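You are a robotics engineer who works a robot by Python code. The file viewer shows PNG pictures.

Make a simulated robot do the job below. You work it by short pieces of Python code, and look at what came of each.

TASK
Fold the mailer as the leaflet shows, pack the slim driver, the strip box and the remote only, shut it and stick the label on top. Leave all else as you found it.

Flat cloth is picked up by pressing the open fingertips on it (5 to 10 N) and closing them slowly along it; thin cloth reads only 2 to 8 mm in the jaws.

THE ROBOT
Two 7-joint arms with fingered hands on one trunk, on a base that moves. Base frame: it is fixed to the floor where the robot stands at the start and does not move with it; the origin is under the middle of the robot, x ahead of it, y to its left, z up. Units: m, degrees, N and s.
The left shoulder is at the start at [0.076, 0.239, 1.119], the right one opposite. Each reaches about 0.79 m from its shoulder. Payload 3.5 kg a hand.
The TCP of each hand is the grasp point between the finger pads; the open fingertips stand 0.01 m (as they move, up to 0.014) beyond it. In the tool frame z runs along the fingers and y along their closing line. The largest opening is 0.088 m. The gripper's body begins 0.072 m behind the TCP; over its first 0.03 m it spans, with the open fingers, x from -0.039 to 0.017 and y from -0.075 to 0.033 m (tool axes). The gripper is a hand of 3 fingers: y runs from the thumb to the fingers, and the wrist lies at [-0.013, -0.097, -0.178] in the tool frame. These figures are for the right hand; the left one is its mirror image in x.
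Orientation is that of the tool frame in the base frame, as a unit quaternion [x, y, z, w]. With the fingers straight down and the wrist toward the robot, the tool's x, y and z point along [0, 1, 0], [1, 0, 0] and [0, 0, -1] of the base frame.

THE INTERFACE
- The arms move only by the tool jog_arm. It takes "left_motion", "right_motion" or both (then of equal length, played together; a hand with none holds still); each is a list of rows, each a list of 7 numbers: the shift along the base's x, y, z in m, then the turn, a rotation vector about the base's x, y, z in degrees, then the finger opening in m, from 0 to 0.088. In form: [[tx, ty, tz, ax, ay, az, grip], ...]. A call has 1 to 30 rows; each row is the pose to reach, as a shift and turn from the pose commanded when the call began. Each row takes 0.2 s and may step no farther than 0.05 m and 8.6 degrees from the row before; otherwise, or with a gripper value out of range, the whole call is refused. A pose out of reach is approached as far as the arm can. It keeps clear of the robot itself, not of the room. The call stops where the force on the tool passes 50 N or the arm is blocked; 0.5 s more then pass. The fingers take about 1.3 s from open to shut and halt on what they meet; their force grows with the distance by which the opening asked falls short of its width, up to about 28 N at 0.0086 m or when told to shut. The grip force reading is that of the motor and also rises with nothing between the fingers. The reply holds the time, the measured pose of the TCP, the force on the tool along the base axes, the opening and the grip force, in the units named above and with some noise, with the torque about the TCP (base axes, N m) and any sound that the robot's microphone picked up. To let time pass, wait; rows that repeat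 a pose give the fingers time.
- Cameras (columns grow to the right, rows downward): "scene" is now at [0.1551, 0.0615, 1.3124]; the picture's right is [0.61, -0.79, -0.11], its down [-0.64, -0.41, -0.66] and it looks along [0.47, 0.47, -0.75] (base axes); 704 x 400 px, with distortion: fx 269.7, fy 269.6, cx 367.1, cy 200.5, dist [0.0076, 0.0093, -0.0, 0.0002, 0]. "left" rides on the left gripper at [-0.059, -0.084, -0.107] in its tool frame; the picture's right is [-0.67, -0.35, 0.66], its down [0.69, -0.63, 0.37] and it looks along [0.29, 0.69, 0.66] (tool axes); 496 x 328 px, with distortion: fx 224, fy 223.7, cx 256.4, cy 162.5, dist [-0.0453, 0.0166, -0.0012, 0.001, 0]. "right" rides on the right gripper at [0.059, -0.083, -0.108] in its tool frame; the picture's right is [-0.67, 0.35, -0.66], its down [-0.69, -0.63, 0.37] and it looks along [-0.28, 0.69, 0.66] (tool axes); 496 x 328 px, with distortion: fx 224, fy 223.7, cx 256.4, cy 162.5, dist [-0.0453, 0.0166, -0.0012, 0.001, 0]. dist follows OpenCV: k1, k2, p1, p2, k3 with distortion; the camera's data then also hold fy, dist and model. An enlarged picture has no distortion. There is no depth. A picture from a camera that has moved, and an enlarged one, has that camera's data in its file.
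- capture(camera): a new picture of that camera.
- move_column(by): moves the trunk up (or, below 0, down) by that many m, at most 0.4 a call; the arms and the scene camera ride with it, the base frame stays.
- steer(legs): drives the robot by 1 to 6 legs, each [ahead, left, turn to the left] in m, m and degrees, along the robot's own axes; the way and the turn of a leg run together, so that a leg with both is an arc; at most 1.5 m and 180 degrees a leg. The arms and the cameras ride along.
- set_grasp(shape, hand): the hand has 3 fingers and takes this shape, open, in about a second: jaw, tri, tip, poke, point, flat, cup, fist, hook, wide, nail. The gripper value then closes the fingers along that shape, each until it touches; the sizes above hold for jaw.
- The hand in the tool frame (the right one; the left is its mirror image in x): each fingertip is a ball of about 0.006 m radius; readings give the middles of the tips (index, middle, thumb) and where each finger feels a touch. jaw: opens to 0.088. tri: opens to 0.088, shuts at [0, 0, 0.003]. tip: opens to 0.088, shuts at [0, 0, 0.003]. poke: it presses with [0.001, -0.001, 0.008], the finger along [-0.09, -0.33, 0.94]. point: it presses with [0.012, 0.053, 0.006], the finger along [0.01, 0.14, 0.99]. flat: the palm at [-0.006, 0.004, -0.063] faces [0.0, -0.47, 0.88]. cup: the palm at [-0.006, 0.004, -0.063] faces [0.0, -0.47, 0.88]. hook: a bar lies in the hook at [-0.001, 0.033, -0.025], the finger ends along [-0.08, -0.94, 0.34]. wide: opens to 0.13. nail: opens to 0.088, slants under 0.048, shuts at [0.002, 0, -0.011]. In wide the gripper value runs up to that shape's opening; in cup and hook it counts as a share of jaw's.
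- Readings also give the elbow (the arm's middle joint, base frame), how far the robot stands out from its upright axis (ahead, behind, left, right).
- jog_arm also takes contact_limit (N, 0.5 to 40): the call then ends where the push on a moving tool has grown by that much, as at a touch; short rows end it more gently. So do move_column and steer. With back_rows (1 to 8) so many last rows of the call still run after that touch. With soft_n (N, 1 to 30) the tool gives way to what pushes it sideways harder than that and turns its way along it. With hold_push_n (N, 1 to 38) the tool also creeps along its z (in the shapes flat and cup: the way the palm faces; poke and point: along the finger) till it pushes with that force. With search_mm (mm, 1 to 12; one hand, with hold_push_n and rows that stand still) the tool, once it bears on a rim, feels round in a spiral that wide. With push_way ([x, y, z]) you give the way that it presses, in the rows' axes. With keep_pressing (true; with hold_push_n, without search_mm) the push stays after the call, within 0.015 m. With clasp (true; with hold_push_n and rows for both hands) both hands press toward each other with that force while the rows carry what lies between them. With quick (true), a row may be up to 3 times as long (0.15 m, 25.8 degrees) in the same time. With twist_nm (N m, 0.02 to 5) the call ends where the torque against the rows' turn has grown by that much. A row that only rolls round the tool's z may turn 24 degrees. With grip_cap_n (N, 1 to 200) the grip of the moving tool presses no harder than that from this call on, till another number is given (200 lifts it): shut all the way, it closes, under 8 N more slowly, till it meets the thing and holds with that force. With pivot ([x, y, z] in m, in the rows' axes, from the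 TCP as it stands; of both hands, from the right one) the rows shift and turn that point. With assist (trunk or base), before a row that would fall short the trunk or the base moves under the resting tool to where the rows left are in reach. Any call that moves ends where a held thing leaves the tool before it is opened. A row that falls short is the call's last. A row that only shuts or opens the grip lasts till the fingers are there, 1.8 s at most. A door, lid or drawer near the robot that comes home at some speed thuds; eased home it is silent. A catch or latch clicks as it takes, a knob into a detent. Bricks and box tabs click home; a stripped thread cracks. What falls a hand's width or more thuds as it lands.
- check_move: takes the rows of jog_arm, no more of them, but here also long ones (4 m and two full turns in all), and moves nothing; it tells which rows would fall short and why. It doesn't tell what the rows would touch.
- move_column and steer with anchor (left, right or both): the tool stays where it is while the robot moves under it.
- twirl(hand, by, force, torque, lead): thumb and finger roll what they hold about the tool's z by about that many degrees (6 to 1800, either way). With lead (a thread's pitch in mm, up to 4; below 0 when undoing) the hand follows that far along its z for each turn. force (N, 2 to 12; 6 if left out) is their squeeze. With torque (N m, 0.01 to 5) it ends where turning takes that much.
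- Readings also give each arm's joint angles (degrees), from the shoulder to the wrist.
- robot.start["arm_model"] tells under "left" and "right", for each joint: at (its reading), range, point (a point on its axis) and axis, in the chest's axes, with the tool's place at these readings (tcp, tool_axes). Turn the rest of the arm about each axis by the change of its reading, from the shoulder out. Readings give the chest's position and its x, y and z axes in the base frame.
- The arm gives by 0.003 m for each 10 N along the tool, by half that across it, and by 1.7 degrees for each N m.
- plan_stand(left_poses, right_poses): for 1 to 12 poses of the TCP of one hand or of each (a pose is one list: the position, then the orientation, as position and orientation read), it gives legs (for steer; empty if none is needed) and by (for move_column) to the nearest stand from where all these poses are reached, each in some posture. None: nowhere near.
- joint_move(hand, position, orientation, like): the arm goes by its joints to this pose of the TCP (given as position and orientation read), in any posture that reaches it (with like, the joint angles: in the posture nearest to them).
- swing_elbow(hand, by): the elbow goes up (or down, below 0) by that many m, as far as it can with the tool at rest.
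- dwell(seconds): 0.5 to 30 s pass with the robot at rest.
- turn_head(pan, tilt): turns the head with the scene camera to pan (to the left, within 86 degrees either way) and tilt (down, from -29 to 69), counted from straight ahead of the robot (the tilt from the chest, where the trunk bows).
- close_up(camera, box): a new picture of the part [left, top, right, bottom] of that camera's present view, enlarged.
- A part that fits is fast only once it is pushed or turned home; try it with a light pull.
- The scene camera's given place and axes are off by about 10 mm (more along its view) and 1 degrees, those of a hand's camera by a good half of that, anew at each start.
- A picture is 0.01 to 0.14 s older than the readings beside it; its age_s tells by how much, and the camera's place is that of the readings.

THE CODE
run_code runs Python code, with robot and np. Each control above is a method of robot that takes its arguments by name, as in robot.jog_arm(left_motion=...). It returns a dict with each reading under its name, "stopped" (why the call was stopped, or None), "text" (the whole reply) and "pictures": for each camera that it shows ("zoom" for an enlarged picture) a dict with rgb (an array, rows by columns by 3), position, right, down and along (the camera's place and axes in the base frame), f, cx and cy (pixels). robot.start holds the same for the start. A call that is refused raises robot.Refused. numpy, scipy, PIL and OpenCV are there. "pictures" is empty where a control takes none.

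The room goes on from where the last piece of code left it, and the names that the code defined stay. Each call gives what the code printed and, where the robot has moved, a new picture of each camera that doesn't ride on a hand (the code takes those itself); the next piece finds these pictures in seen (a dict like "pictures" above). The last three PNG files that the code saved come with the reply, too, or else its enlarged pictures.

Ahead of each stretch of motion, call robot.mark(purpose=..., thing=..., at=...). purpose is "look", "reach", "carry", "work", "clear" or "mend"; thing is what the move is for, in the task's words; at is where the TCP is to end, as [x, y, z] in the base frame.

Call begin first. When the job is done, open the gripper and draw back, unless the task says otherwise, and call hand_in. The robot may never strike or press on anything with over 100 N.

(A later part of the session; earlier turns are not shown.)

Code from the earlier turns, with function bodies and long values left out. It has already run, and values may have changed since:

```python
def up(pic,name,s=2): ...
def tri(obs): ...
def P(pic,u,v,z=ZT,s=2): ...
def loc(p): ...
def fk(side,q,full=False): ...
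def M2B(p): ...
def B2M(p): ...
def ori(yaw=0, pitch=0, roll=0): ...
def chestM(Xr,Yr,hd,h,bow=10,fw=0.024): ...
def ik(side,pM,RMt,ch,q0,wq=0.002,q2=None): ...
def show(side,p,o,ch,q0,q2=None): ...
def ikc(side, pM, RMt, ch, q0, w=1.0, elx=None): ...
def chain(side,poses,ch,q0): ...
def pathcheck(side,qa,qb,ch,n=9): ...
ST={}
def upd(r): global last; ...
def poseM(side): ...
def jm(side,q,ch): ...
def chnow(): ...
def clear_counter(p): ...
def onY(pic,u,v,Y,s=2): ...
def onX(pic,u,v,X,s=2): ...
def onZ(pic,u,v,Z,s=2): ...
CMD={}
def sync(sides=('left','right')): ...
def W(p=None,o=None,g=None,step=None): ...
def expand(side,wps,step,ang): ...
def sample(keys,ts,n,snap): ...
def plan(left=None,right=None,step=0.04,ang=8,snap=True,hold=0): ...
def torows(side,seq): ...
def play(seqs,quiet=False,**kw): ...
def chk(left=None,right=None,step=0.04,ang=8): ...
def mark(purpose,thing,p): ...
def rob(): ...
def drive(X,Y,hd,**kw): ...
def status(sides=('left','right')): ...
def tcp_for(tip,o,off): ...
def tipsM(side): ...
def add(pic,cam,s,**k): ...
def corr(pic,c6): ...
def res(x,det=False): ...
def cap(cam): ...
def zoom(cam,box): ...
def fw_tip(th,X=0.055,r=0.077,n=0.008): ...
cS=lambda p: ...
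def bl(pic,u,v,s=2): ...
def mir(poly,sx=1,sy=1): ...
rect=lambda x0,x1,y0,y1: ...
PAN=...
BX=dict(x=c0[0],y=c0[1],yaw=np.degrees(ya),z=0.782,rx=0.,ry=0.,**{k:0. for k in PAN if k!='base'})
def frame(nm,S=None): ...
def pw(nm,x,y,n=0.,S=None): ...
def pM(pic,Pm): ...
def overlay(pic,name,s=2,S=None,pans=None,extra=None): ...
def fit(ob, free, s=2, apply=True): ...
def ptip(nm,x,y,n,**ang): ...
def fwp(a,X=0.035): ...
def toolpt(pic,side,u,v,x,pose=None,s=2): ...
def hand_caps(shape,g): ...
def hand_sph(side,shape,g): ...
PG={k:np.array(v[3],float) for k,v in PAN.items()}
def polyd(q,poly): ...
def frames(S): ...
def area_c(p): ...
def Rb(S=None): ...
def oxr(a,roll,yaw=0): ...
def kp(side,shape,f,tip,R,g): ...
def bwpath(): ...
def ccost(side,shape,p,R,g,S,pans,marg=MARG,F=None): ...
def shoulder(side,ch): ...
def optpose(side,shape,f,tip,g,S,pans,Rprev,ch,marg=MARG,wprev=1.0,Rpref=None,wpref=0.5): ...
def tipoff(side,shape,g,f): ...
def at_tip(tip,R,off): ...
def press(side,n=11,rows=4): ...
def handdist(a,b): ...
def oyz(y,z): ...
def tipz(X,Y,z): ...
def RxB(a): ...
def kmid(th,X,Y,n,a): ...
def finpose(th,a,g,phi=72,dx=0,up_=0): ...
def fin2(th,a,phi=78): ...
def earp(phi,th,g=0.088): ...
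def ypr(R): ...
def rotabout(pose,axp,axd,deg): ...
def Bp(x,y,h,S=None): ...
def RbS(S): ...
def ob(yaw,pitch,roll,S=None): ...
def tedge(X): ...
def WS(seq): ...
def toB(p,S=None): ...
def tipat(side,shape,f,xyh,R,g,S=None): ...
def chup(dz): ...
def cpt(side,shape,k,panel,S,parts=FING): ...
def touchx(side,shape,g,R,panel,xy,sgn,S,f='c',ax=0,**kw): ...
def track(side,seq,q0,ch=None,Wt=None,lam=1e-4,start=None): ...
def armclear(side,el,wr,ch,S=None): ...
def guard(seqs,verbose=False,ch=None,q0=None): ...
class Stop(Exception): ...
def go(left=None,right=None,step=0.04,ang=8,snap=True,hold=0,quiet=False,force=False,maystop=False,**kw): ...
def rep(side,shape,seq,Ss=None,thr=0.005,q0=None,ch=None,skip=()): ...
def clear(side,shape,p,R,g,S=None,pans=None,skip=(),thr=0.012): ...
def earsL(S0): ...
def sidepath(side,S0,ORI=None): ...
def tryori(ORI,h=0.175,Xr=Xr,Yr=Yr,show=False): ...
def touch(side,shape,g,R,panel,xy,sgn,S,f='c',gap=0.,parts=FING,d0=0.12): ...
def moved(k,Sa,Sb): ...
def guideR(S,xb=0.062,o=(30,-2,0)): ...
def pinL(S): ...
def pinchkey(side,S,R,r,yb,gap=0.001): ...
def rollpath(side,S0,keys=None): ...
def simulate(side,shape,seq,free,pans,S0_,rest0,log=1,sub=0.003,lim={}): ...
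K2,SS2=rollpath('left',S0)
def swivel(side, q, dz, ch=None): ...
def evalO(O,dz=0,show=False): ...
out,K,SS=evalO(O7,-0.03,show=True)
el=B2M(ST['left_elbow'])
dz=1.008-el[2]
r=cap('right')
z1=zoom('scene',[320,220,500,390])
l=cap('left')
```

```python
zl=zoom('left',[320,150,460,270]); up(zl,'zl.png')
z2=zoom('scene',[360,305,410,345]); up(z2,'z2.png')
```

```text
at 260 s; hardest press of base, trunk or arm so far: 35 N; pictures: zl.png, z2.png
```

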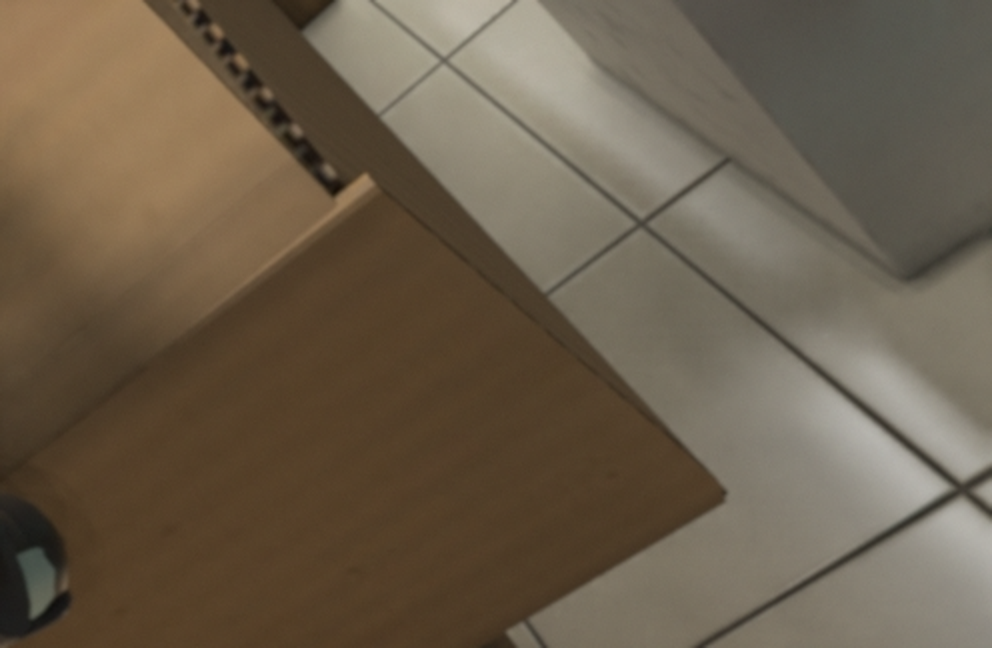

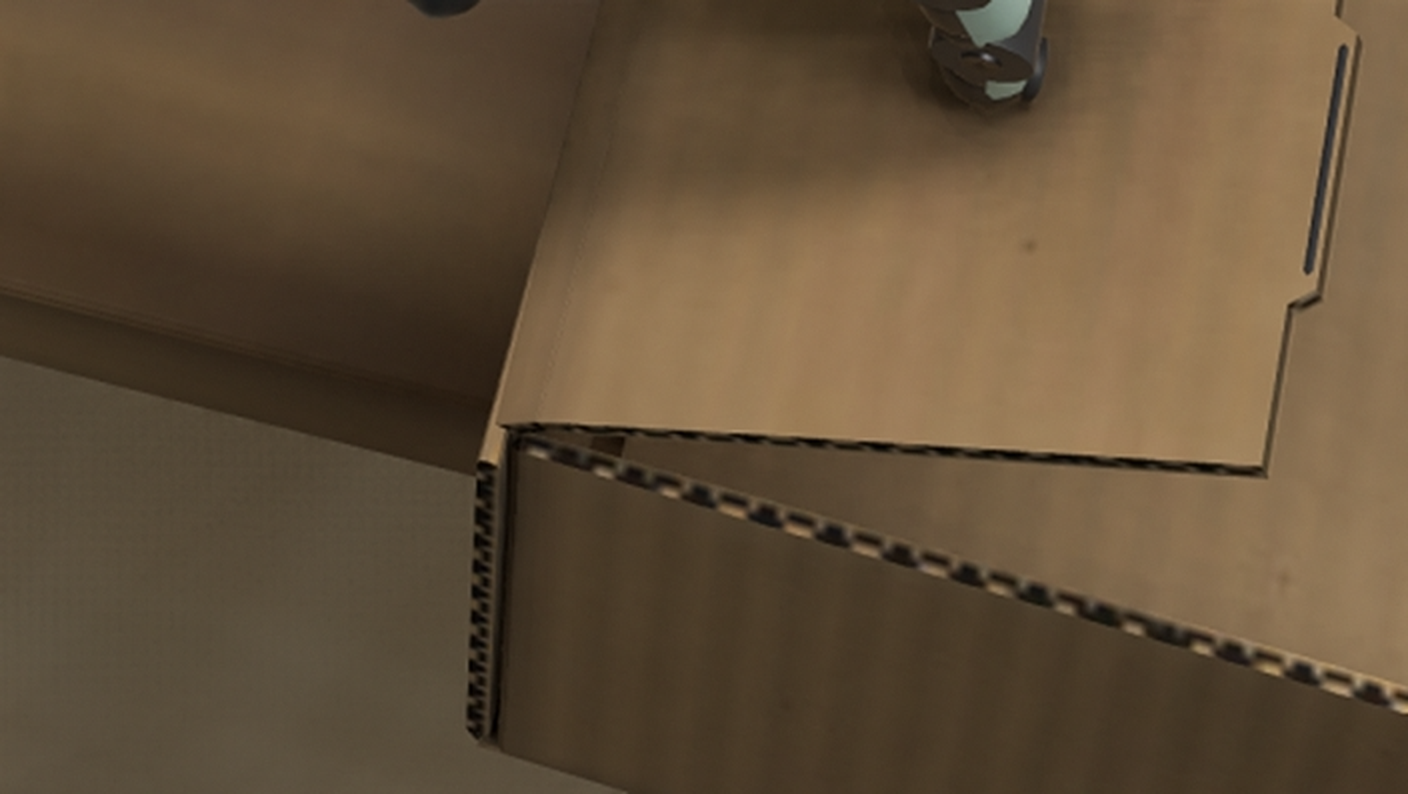

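```python
def tr2(obs):
    P_,e=tri([(p,(u+.5)/2-.5,(v+.5)/2-.5) for p,u,v in obs]); return B2M(P_),e
for nm,obs in [('bottom outer',[(zl,726,494),(z2,467,733)]),('top outer',[(zl,383,190),(z2,476,462)]),('top inner',[(zl,367,172),(z2,497,464)]),('strip corner',[(zl,333,196),(z2,499,426)]),('tip corner',[(l,562,205),(z2,1264,467)])]:
    P_,e=tr2(obs); print(nm,toB(P_).round(4),e)
print(tipsM('left')); print([toB(t).round(4) for t in tipsM('left')])
```

```text
bottom outer [-0.1376 -0.0834  0.0011] [0.0004, 0.0004]
top outer [-0.1373 -0.0845  0.0876] [0.0005, 0.0005]
top inner [-0.1349 -0.0845  0.0884] [0.0005, 0.0005]
strip corner [-0.1355 -0.0805  0.0894] [0.0003, 0.0003]
tip corner [-0.0524 -0.0794  0.129 ] [0.0006, 0.0006]
[[ 0.1958 -0.1442  0.902 ]
 [ 0.1931 -0.1308  0.9004]
 [ 0.1307 -0.1391  0.883 ]]
[array([-0.0895, -0.0355,  0.12  ]), array([-0.0927, -0.0223,  0.1184]), array([-0.1548, -0.0329,  0.101 ])]
at 260 s; hardest press of base, trunk or arm so far: 35 N; pictures: none, as the robot has not moved
```

```python
HS=0.1345
PAN['base']=(None,None,None,[(-HS,-0.0878),(HS,-0.0878),(HS,0.0878),(-HS,0.0878)])
PAN['sL']=('base',(-HS,0),(-1,0),[(-HS,-0.0875),(-0.2212,-0.0875),(-0.2212,0.0875),(-HS,0.0875)])
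PAN['sR']=('base',(HS,0),(1,0),[(HS,-0.0875),(0.2212,-0.0875),(0.2212,0.0875),(HS,0.0875)])
for c,m in (('L',-1),('R',1)):
    PAN['t'+c]=('s'+c,(m*0.2212,0),(m,0),[(m*0.2212,-0.0835),(m*0.2287,-0.0835),(m*0.2287,0.0835),(m*0.2212,0.0835)])
    par,h,d,pl=PAN['i'+c]; PAN['i'+c]=(par,(m*0.2287,0),d,[(m*0.2287 if abs(x)<0.23 else x,y) for x,y in pl])
for k in PAN: PG[k]=np.array(PAN[k][3])
BX['x']-=0.0012; BX['y']+=0.002; BX['yaw']-=0.3
BX.update(sL=90,tL=60,iL=4)
overlay(z1,'z1.png')
def rollpath(side,S0,keys=None):
    m=1 if side=='right' else -1; c='R' if m>0 else 'L'; K=[];SS=[]
    for psi,r,o in keys or [(88,0.046,(89,17,-2)),(106,0.047,(90,14,-3)),(125,0.048,(90,12,-4)),(145,0.047,(90,10,-4)),(163,0.045,(90,9,-4)),(179,0.043,(90,8,-4))]:
        S=dict(S0); t=min(psi*0.85,92); S.update({'s'+c:90,'t'+c:t,'i'+c:psi-t})
        K.append(pinchkey(side,S,ob(m*o[0],o[1],m*o[2],S0),r,-0.025)); SS.append(S)
    return K,SS
K2,SS2=rollpath('left',dict(BX))
rep('left','jaw',K2,SS2,thr=0.008)
for k in K2: print(toB(k[0]).round(4),round(k[2],4))
go(left=WS(K2[:4]),step=0.008,ang=6,contact_limit=12,maystop=True,hold=1)
BX.update(tL=92,iL=53)
z1=zoom('scene',[340,250,460,370]); overlay(z1,'z1.png')
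l=cap('left'); overlay(l,'l.png')
```

```text
0 [ 0.172 -0.13   0.874] g0.052 [ 31  29 -46  80 108 -62 -56]  el [-0.14 -0.34  1.08] ttip/eFL:5.6 ttip/sL:1.0 ttip/tL:3.6 itip/iL:0.0 mtip/iL:0.5 
1 [ 0.173 -0.13   0.859] g0.053 [ 31  28 -48  78 105 -61 -56]  el [-0.14 -0.34  1.07] ttip/eFL:5.5 ttip/sL:1.0 itip/iL:-0.0 mtip/iL:0.7 
2 [ 0.171 -0.13   0.844] g0.049 [ 31  27 -49  77 102 -60 -56]  el [-0.13 -0.34  1.07] ttip/eFL:5.5 ttip/sL:1.0 itip/iL:-0.0 mtip/iL:0.8 
3 [ 0.166 -0.13   0.833] g0.038 [ 31  26 -50  76 100 -60 -56]  el [-0.13 -0.34  1.07] ttip/eFL:5.5 ttip/sL:1.0 itip/iL:0.0 mtip/iL:0.6 
4 [ 0.16  -0.13   0.828] g0.025 [ 31  27 -50  75 100 -60 -56]  el [-0.13 -0.34  1.07] ttip/eFL:5.5 ttip/sL:1.0 itip/iL:-0.0 mtip/iL:0.3 
5 [ 0.154 -0.129  0.827] g0.013 [ 31  27 -50  75  99 -60 -55]  el [-0.14 -0.34  1.07] itip/eFL:3.7 mtip/eFL:3.7 ttip/eFL:5.5 ttip/sL:1.0 itip/iL:0.0 mtip/iL:0.0 
[-0.1129 -0.025   0.0917] 0.0524
[-0.1118 -0.025   0.0765] 0.0535
[-0.1134 -0.025   0.0622] 0.0494
[-0.1185 -0.025   0.0512] 0.0384
[-0.1248 -0.025   0.0459] 0.0254
[-0.1308 -0.025   0.0449] 0.013
t 263.5 stopped: None
left p [ 0.1653 -0.1283  0.8331] ypr [-92.8  10.    4.2] F [-3.2  0.7  3.8] w 0.0326 gf 3.5 el [-0.13 -0.34  1.07] q [ 31  26 -50  76 100 -60 -56]
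  > left_touch: [[-0.005, 0.0165, 0.0056], -, [0.0003, -0.017, 0.0029]]
  > right_touch: [[0.0077, 0.0137, 0.0104], [-0.0108, 0.0431, -0.0267], -]
at 264 s; hardest press of base, trunk or arm so far: 35 N; pictures: scene, z1.png, l.png
```

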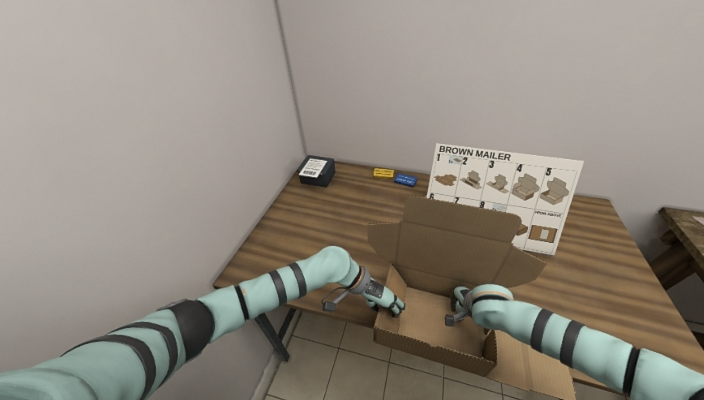

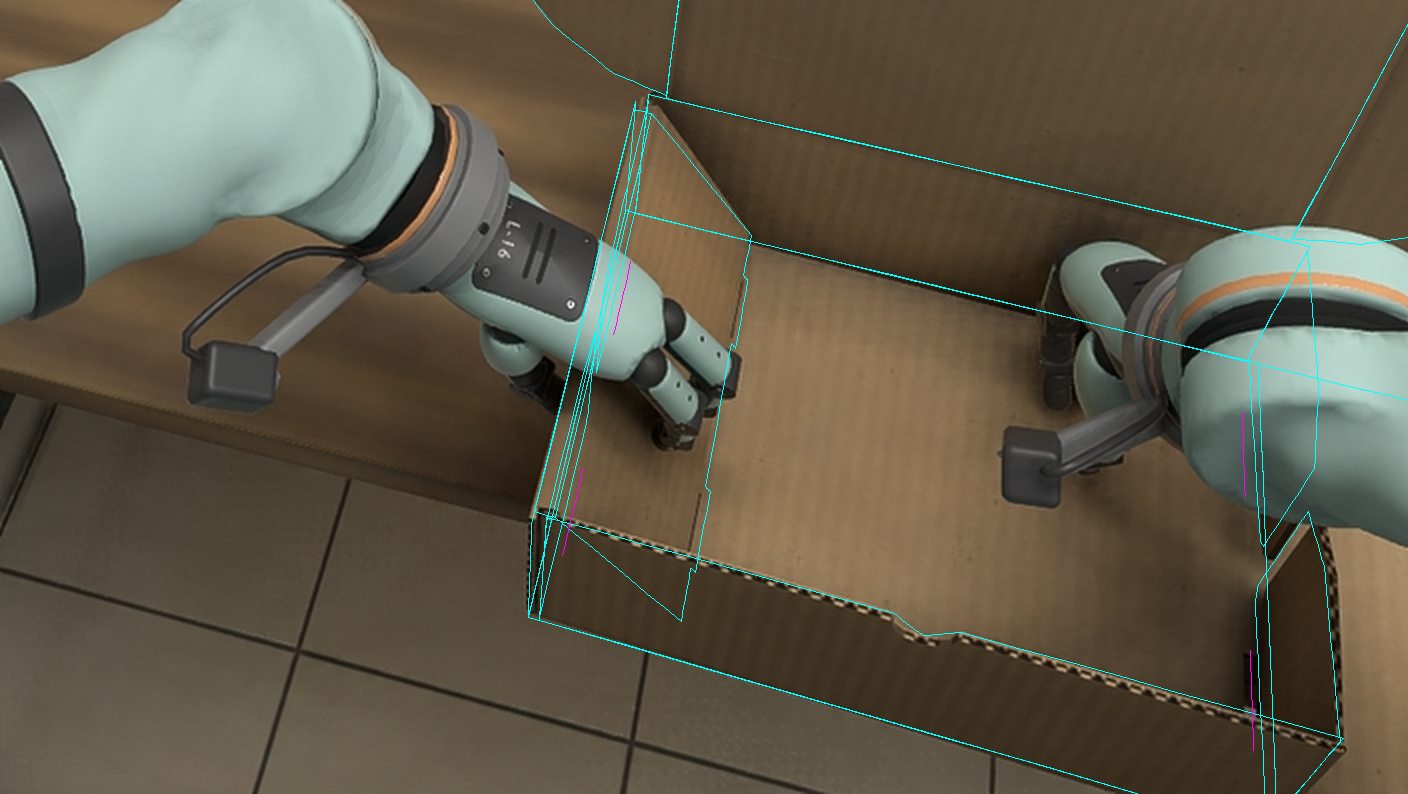

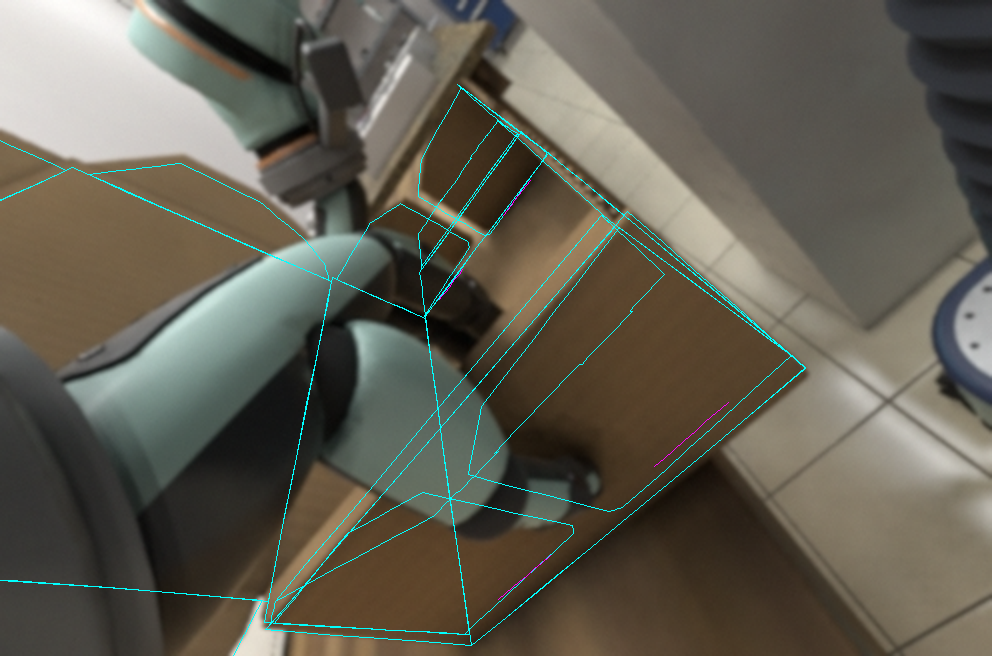

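```python
kf=(K2[5][0]+Rb()@np.array([-0.0005,0,-0.002]),K2[5][1],0.0)
r=go(left=WS(K2[4:]+[kf]),step=0.004,ang=6,contact_limit=14,maystop=True,hold=4)
print([l_ for l_ in r['text'].split('\n') if 'sound' in l_.lower() or 'click' in l_.lower()])
BX.update(tL=90,iL=90)
z1=zoom('scene',[340,250,460,370]); overlay(z1,'z1.png'); up(z1,'z1raw.png')
l=cap('left'); overlay(l,'l.png')
```

```text
t 266.1 stopped: None
left p [ 0.1531 -0.1281  0.8257] ypr [-92.3   7.9   4.5] F [-0.2  0.3  5.4] w 0.0113 gf 28.0 el [-0.14 -0.34  1.07] q [ 31  27 -50  76  98 -59 -55]
  > left_touch: [[-0.0075, 0.005, 0.0017], [0.0095, 0.0059, -0.0001], [-0.0013, -0.0031, 0.0015]]
  > right_touch: [[0.0082, 0.0127, 0.0084], [-0.008, 0.0113, 0.0101], -]
[]
at 266 s; hardest press of base, trunk or arm so far: 35 N; pictures: scene, z1.png, z1raw.png, l.png
```

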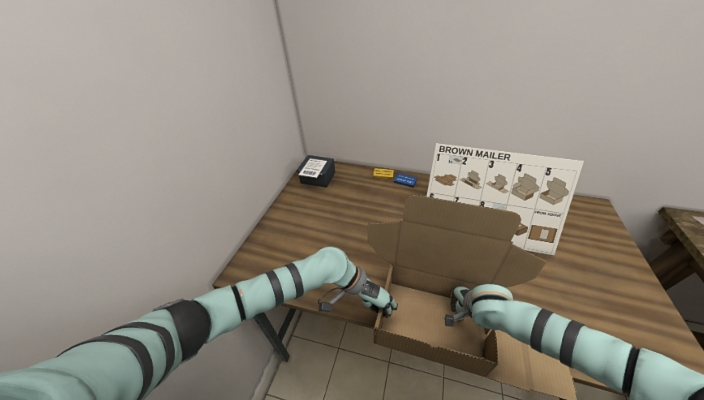

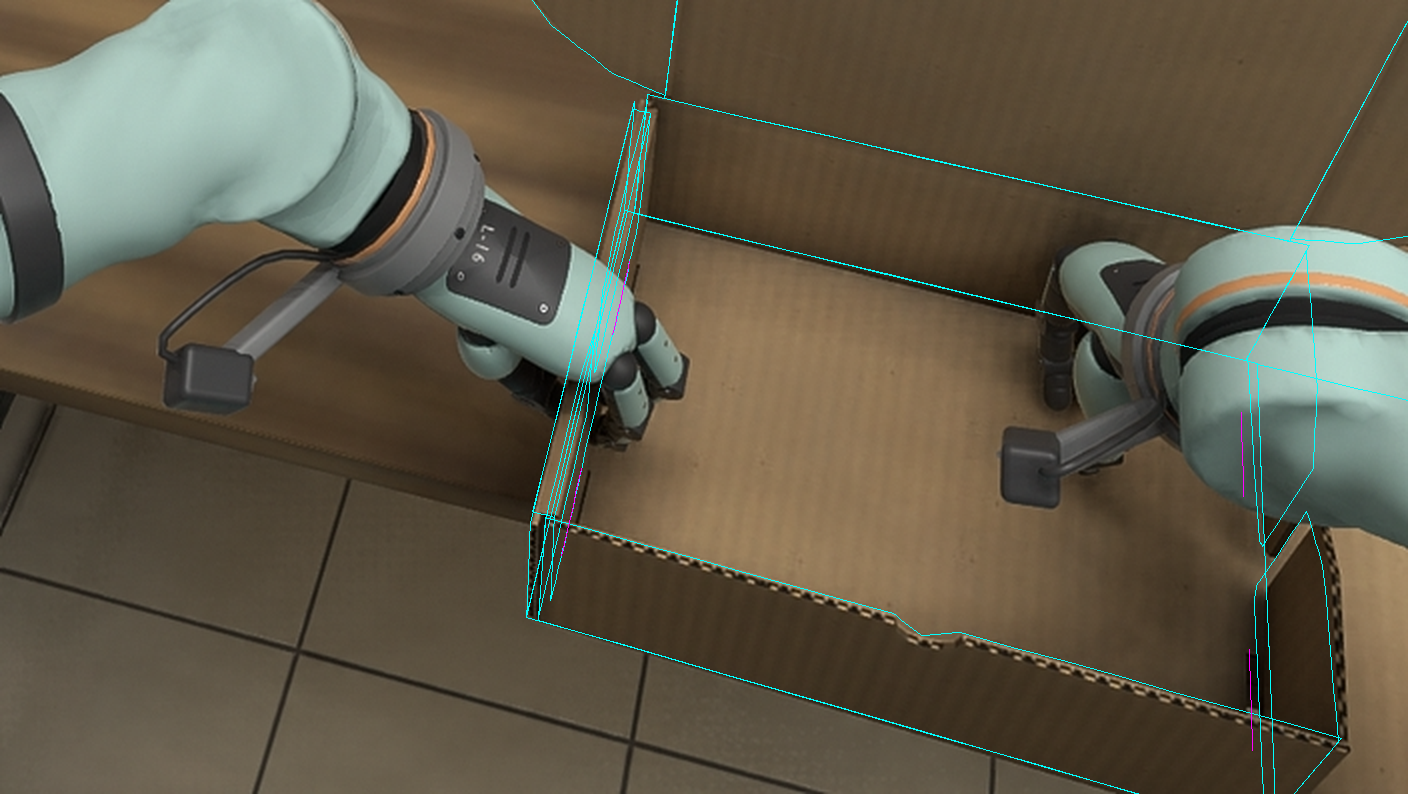

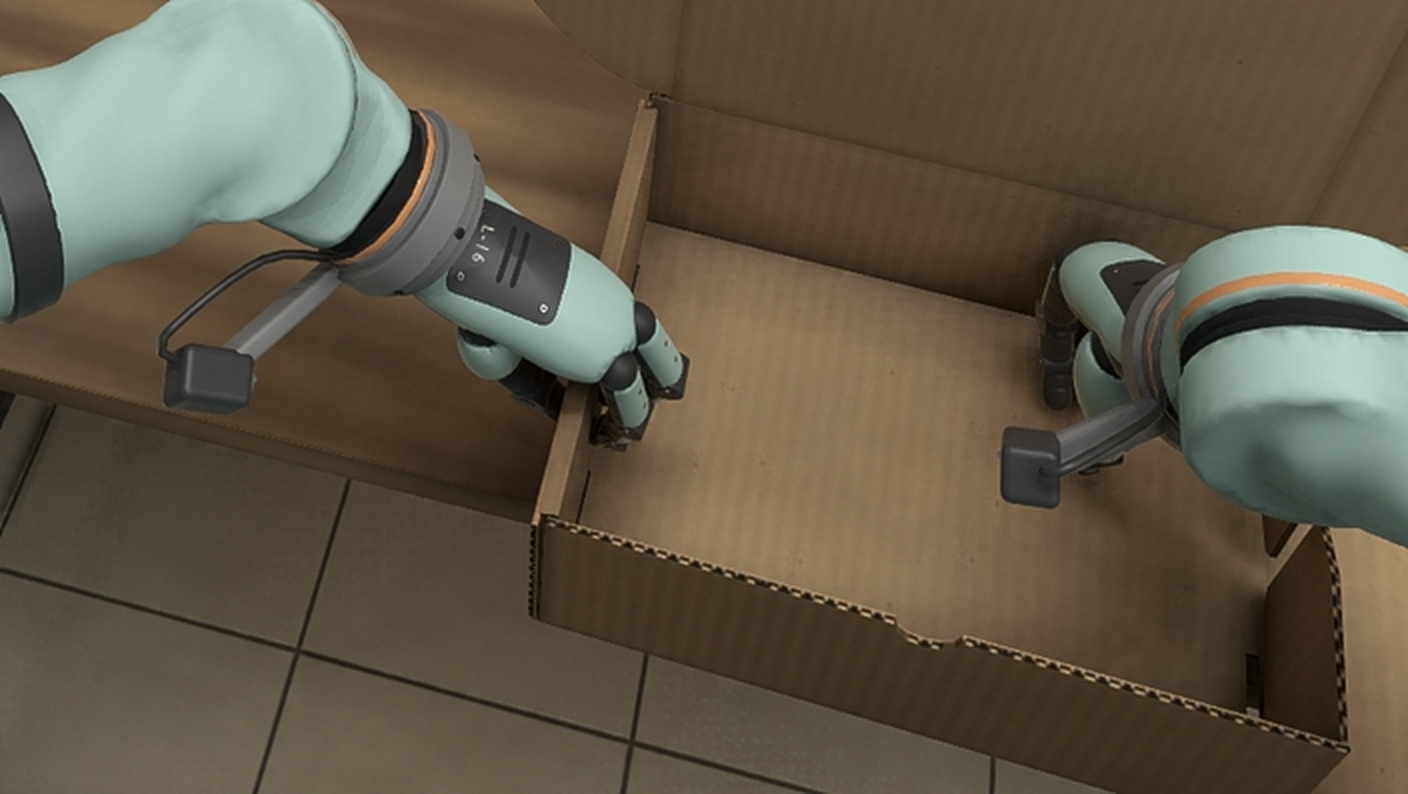

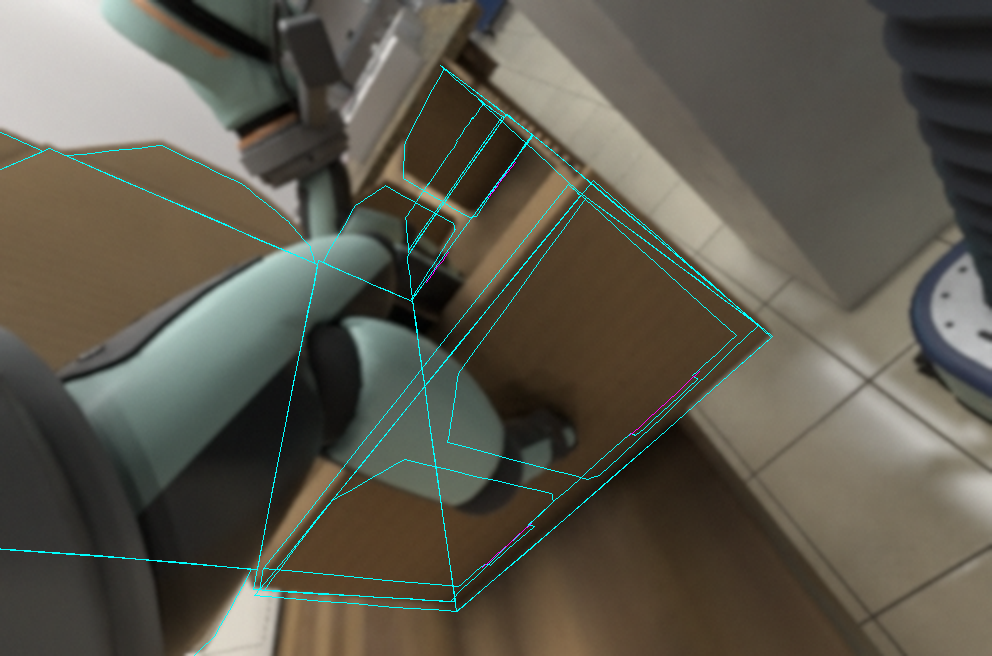

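```python
print(r['text'])
z2=zoom('scene',[368,303,398,333]); up(z2,'z2.png')
z3=zoom('scene',[376,272,406,302]); up(z3,'z3.png')
```

```text
time_s: 266.1
left_position: [0.5006, 0.2285, 0.8257]
left_orientation: [0.977, 0.197, 0.052, 0.06]
left_force: [0.2, 0.3, 5.4]
left_mean force: [0.28, 0.21, 5.49]
left_moment: [0.02, 0.01, 0.06]
left_width: 0.0113
left_gripper_force: 28.0
left_shape: jaw
left_fingertips: [[-0.0066, 0.0094, 0.0025], [0.0092, 0.0102, 0.0013], [-0.0012, -0.0066, 0.001]]
left_touch: [[-0.0075, 0.005, 0.0017], [0.0095, 0.0059, -0.0001], [-0.0013, -0.0031, 0.0015]]
left_joint angles: [31.0, 27.4, -50.0, 76.0, 98.3, -59.3, -55.1]
left_elbow: [0.1855, 0.3997, 1.0696]
right_position: [0.6327, 0.0765, 0.7942]
right_orientation: [0.443, 0.894, -0.06, -0.031]
right_force: [-0.3, -1.2, 18.9]
right_mean force: [0.06, -1.1, 19.76]
right_still pressing with: 20
right_moment: [0.17, -0.12, 0.04]
right_width: 0.0131
right_gripper_force: 0.2
right_shape: jaw
right_fingertips: [[0.0049, 0.0121, 0.0037], [-0.0092, 0.0117, 0.0033], [0.0004, -0.0127, 0.0032]]
right_touch: [[0.0082, 0.0127, 0.0084], [-0.008, 0.0113, 0.0101], -]
right_joint angles: [42.0, 35.8, -74.0, 80.6, 41.2, -55.7, 75.9]
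right_elbow: [0.5259, -0.2236, 1.1175]
left joints allow a turn about the tool's z of: [270.0, -90.0]
trunk travel left (down, up): [-0.373, 0.082]
robot x, y, heading: [0.1607, 0.0072, 25.8]
stands out: [0.506, 0.251, 0.421, 0.435]
chest position: [0.1395, -0.0027, 1.2993]
chest axes: [[0.9009, 0.4336, -0.0183], [-0.4336, 0.9011, -0.0003], [0.0164, 0.0082, 0.9998]]
head pan, tilt: [11.9, 42.0]
hardest press of base, trunk or arm so far: 35 N
stops so far: 5, the hardest at 52 N
at 266 s; hardest press of base, trunk or arm so far: 35 N; pictures: z2.png, z3.png
```

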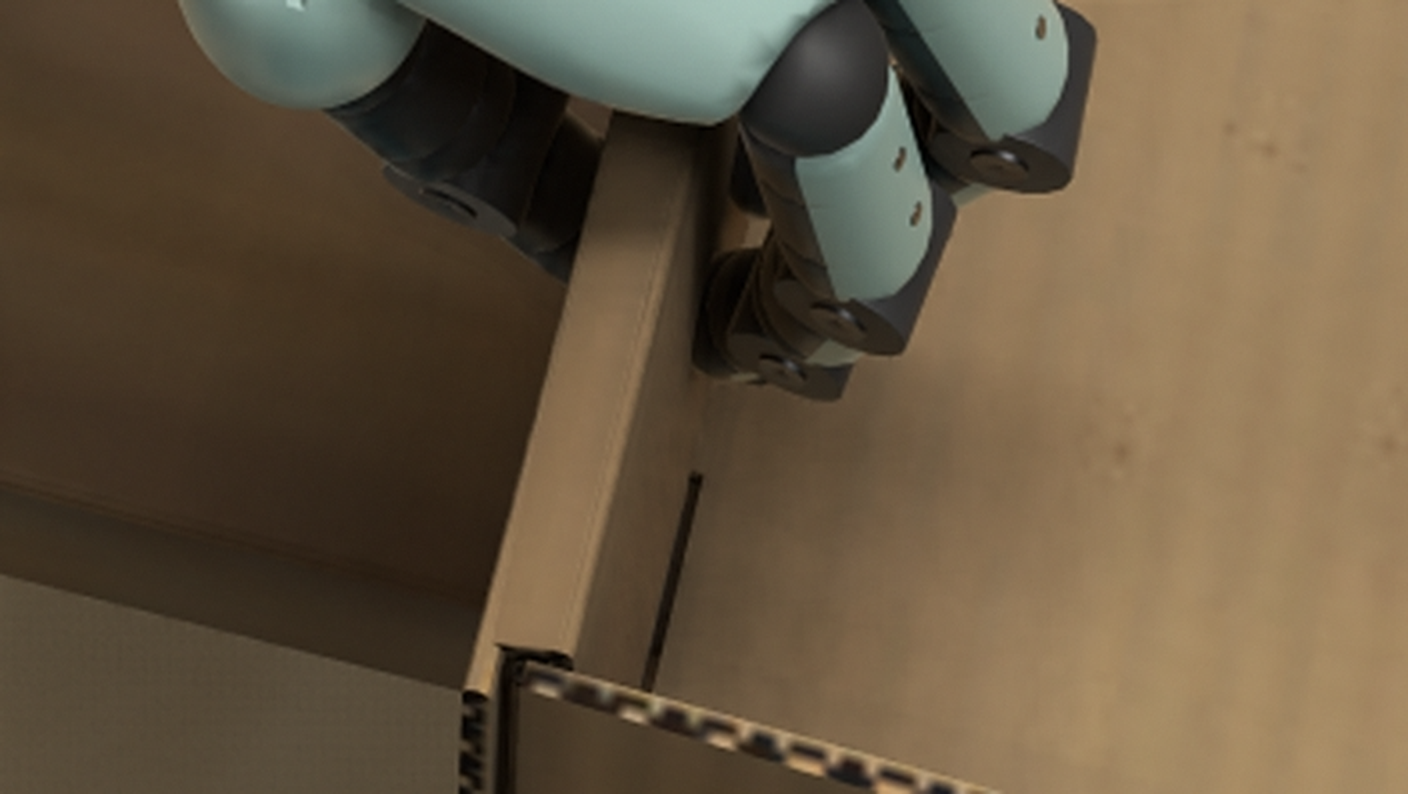

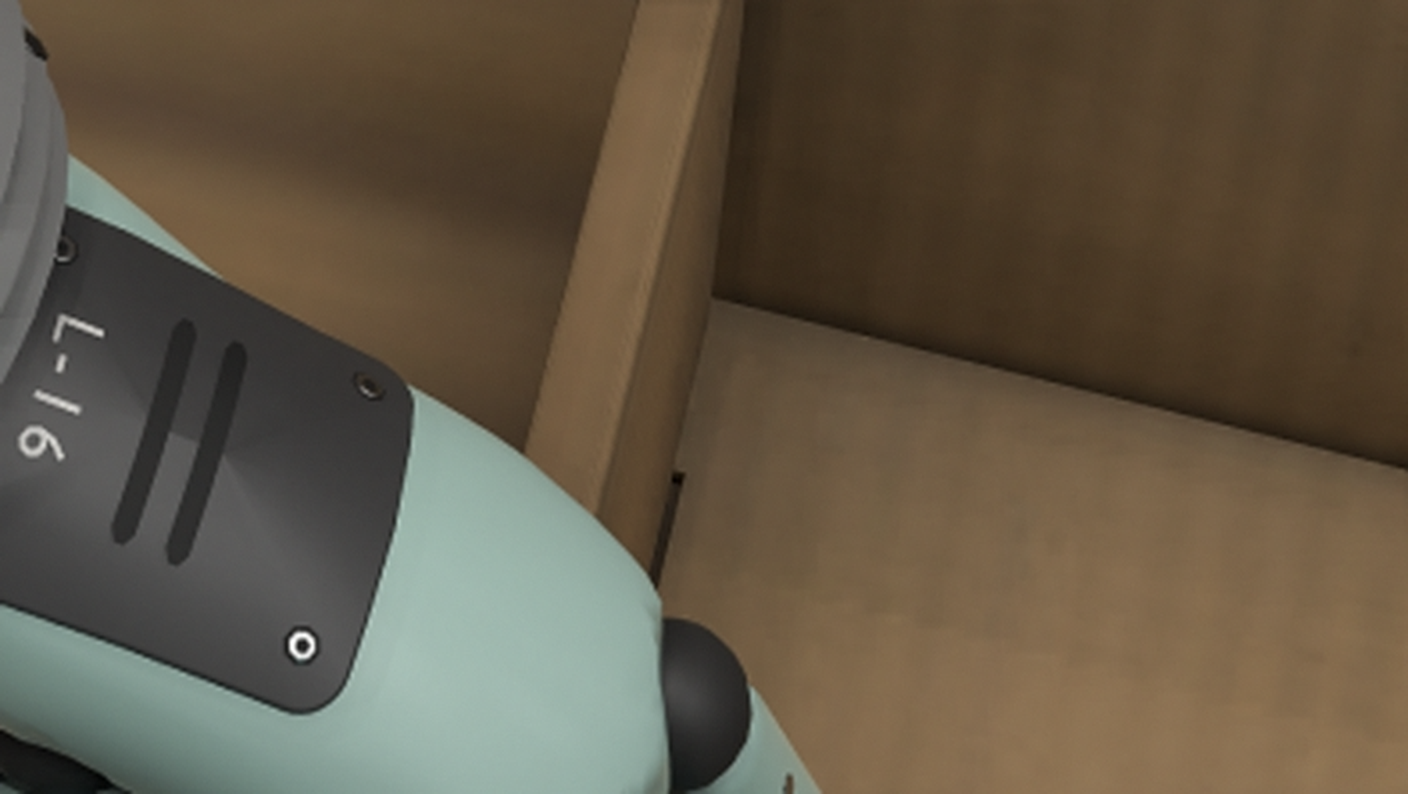

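```python
sync(['left'])
r=go(left=[W(CMD['left'][0]+[0,0,0.001],None,0.024)],hold=3)
print([l_ for l_ in r['text'].split('\n') if 'sound' in l_.lower() or 'click' in l_.lower() or 'heard' in l_.lower()])
z2=zoom('scene',[360,295,410,340]); up(z2,'z2.png')
l=cap('left'); overlay(l,'l.png')
```

```text
t 268.7 stopped: None
left p [ 0.1529 -0.1286  0.8247] ypr [-92.3   7.8   4.5] F [ 1.4 -0.5  0.9] w 0.0262 gf 0.1 el [-0.13 -0.34  1.07] q [ 31  27 -50  76  98 -59 -55]
  > left_touch: [[-0.0052, 0.0153, 0.0043], -, -]
  > right_touch: [[0.008, 0.0135, 0.0099], [-0.0102, 0.0429, -0.0269], -]
[]
at 269 s; hardest press of base, trunk or arm so far: 35 N; pictures: scene, z2.png, l.png
```

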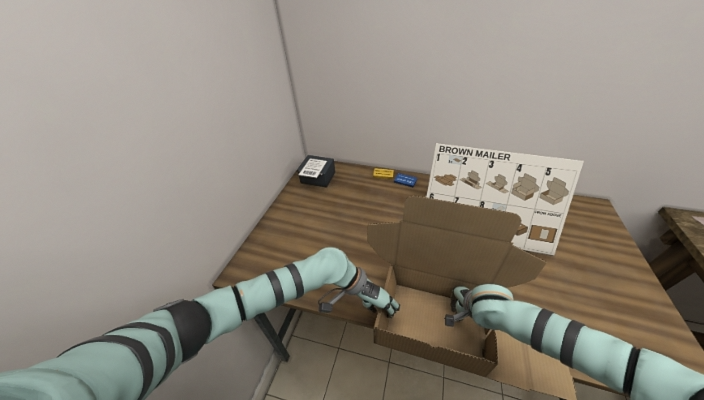

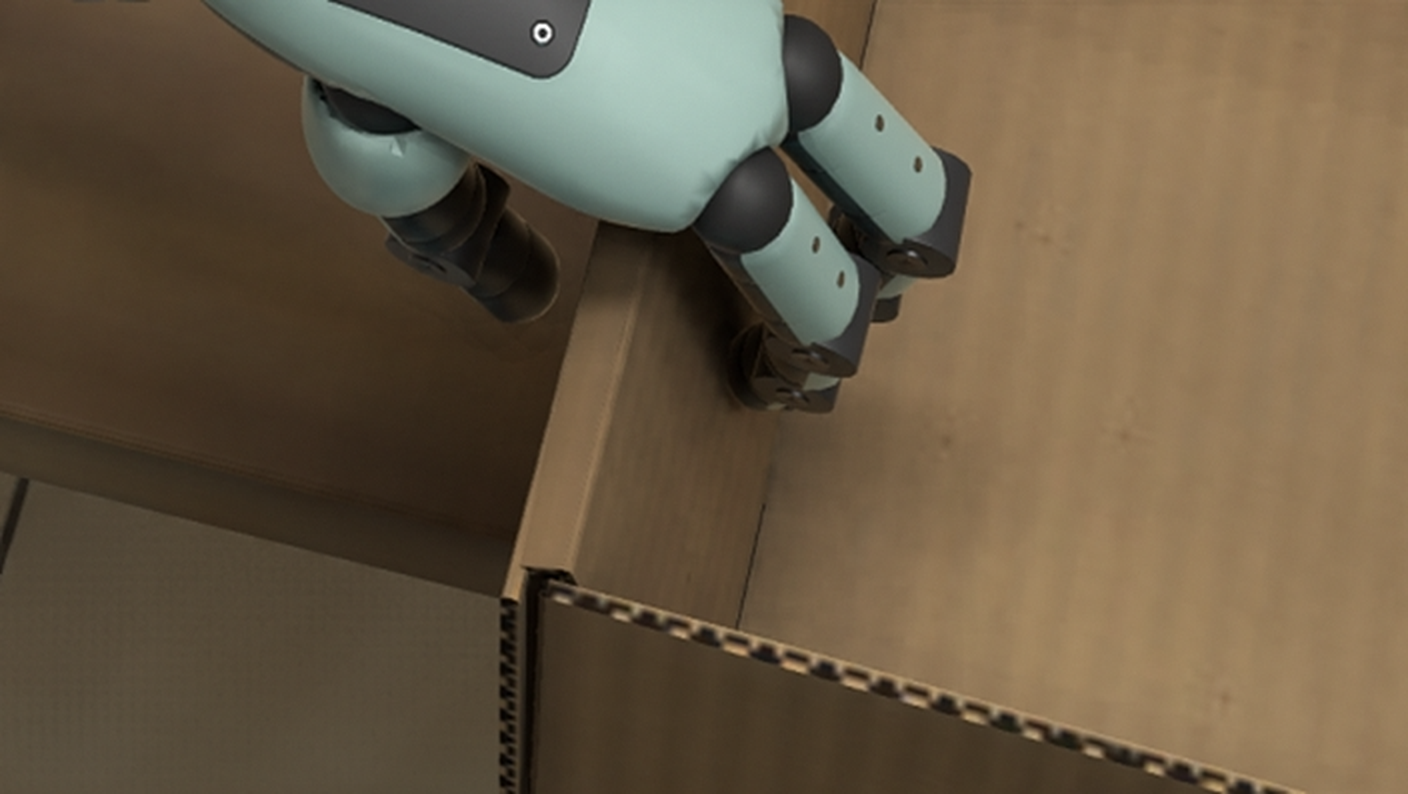

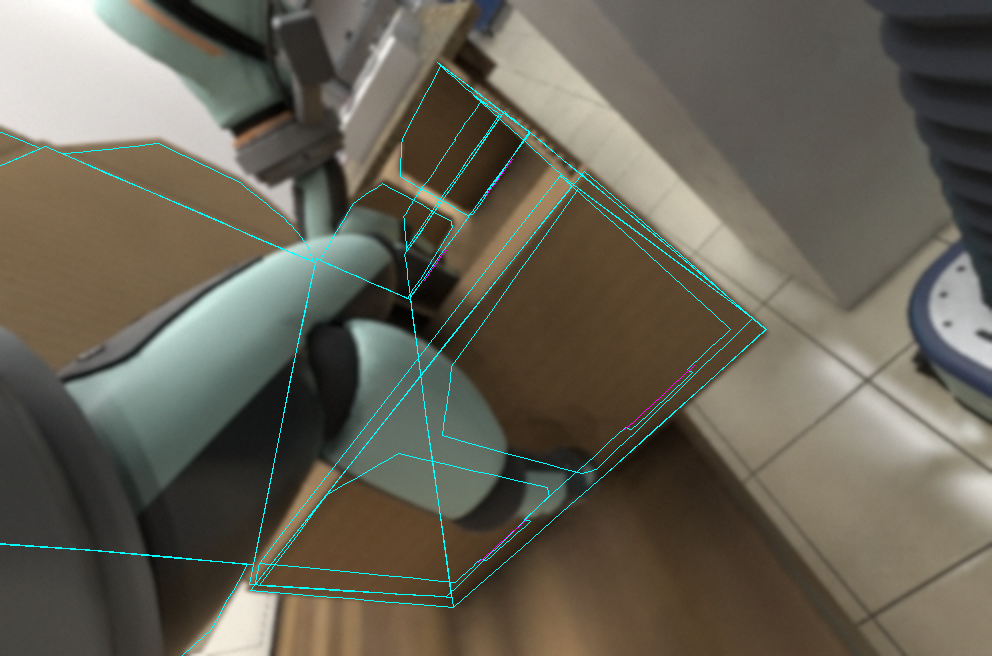

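```python
def snd(r):
    known=('time_s','left_','right_','trunk','robot x','stands','chest','head','hardest','stops so','left joints','right joints')
    return [l_ for l_ in r['text'].split('\n') if not l_.startswith(known)]
mark('work','mailer left tabs (press home)',CMD['left'][0])
r=go(left=[W(CMD['left'][0]+[0,0,0.002],None,0.0)],hold=2); print(snd(r))
r=upd(robot.jog_arm(left_motion=[[0,0,0,0,0,0,0]]*8,hold_push_n=28,push_way=[0,0,-1])); sync(['left']); status(); print(snd(r))
z2=zoom('scene',[368,303,398,333]); up(z2,'z2.png')
```

```text
t 270.0 stopped: None
left p [ 0.1515 -0.1289  0.8235] ypr [-92.4   7.5   4.3] F [-6.   0.6 -0.3] w 0.0162 gf 28.0 el [-0.14 -0.34  1.07] q [ 31  28 -50  76  98 -59 -55]
  > left_touch: [[-0.0051, 0.0086, 0.0008], [0.0087, 0.0089, -0.0002], [-0.0013, -0.0002, 0.0009]]
  > right_touch: [[0.0082, 0.0122, 0.0106], [-0.0113, 0.043, -0.0268], -]
[]
t 271.7 stopped: None
left p [ 0.1503 -0.1287  0.8196] ypr [-92.2   8.2   4.8] F [-11.8  -0.7  26.9] w 0.0136 gf 27.9 el [-0.13 -0.34  1.07] q [ 31  27 -50  75  99 -59 -57]
right p [ 0.3463 -0.074   0.795 ] ypr [11.6 -7.6  0.1] F [ 5.7  0.7 20.5] w 0.0122 gf 0.0 el [ 0.57 -0.3   1.12] q [ 42  36 -74  80  41 -56  76]
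  > left_touch: [[-0.007, 0.0094, 0.0009], [0.0105, 0.0101, 0.0009], [0.0005, -0.0002, 0.0008]]
  > right_touch: [[0.0078, 0.0131, 0.0101], -, -]
[]
at 272 s; hardest press of base, trunk or arm so far: 35 N; pictures: scene, z2.png
```

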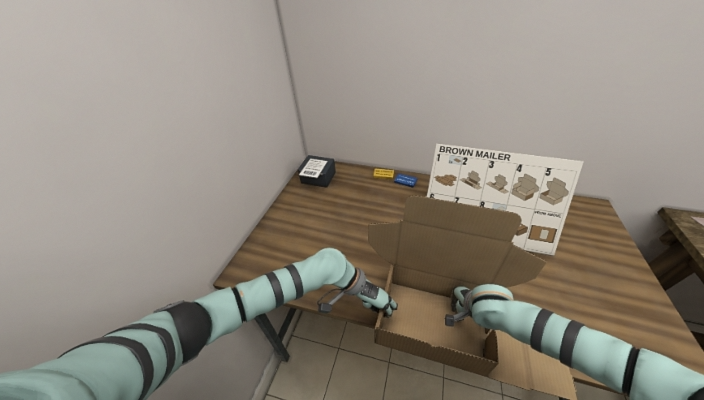

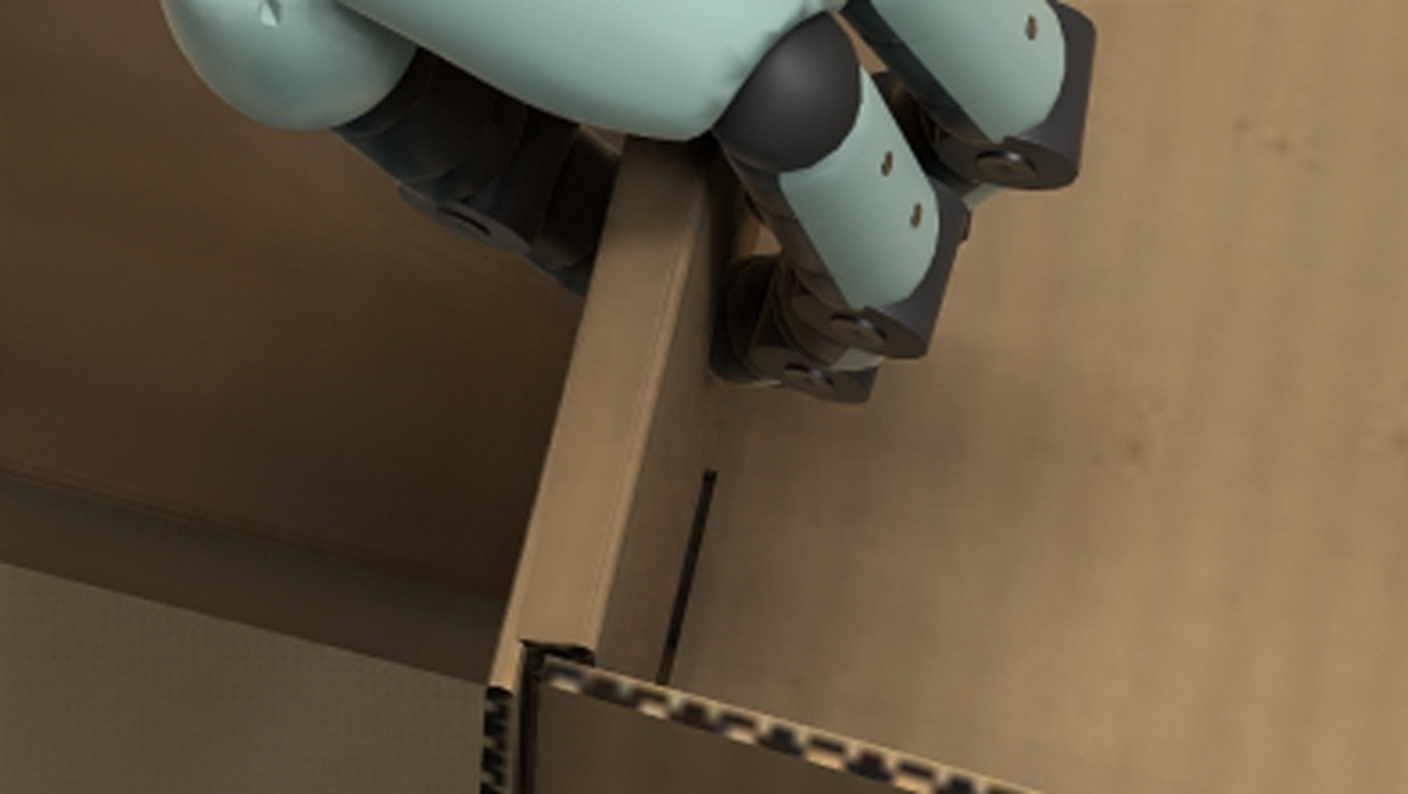

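```python
go(left=[W(CMD['left'][0]+Rb()@np.array([-0.002,0,0.002]),None,0.0)],maystop=True)
p_=poseM('right')[0]; sync(['right'])
r=go(right=[W(p_+Rb()@np.array([0,-0.002,0]),ob(14,1,0),0.0124)],ang=3,hold=2,hold_push_n=18,keep_pressing=True,push_way=[0,0,-1],maystop=True); sync(); print(snd(r)); status()
z2=zoom('scene',[368,303,398,333]); up(z2,'z2.png')
z1=zoom('scene',[340,250,460,370]); overlay(z1,'z1.png')
```

```text
t 272.1 stopped: None
left p [ 0.1501 -0.1286  0.8197] ypr [-92.2   8.2   4.8] F [-7.1 -2.2 25.7] w 0.0136 gf 27.9 el [-0.13 -0.34  1.07] q [ 31  27 -50  75  99 -59 -57]
  > left_touch: [[-0.0063, 0.0102, 0.001], [0.0103, 0.0103, 0.0007], [0.0006, -0.0003, 0.0014]]
  > right_touch: [[0.0075, 0.0122, 0.0104], -, -]
t 273.6 stopped: None
right p [ 0.3477 -0.079   0.7935] ypr [11.6  0.6 -0.2] F [ 3.8 -0.2 16.8] w 0.0132 gf 0.0 el [ 0.58 -0.32  1.1 ] q [ 36  37 -71  85  25 -54  83]
  > left_touch: [[-0.0061, 0.0104, 0.0012], [0.0098, 0.0102, 0.0009], [-0.0006, -0.0004, -0.0001]]
  > right_touch: [[0.0079, 0.0155, 0.0101], -, [0.0029, -0.0161, 0.0097]]
[]
t 273.6 stopped: None
left p [ 0.1502 -0.1285  0.8196] ypr [-92.2   8.2   4.8] F [-8.4 -1.4 25.2] w 0.0136 gf 28.0 el [-0.13 -0.34  1.07] q [ 31  27 -50  75  99 -59 -57]
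right p [ 0.3477 -0.079   0.7935] ypr [11.6  0.6 -0.2] F [ 3.8 -0.2 16.8] w 0.0132 gf 0.0 el [ 0.58 -0.32  1.1 ] q [ 36  37 -71  85  25 -54  83]
  > left_touch: [[-0.0061, 0.0104, 0.0012], [0.0098, 0.0102, 0.0009], [-0.0006, -0.0004, -0.0001]]
  > right_touch: [[0.0079, 0.0155, 0.0101], -, [0.0029, -0.0161, 0.0097]]
at 274 s; hardest press of base, trunk or arm so far: 35 N; pictures: scene, z2.png, z1.png
```

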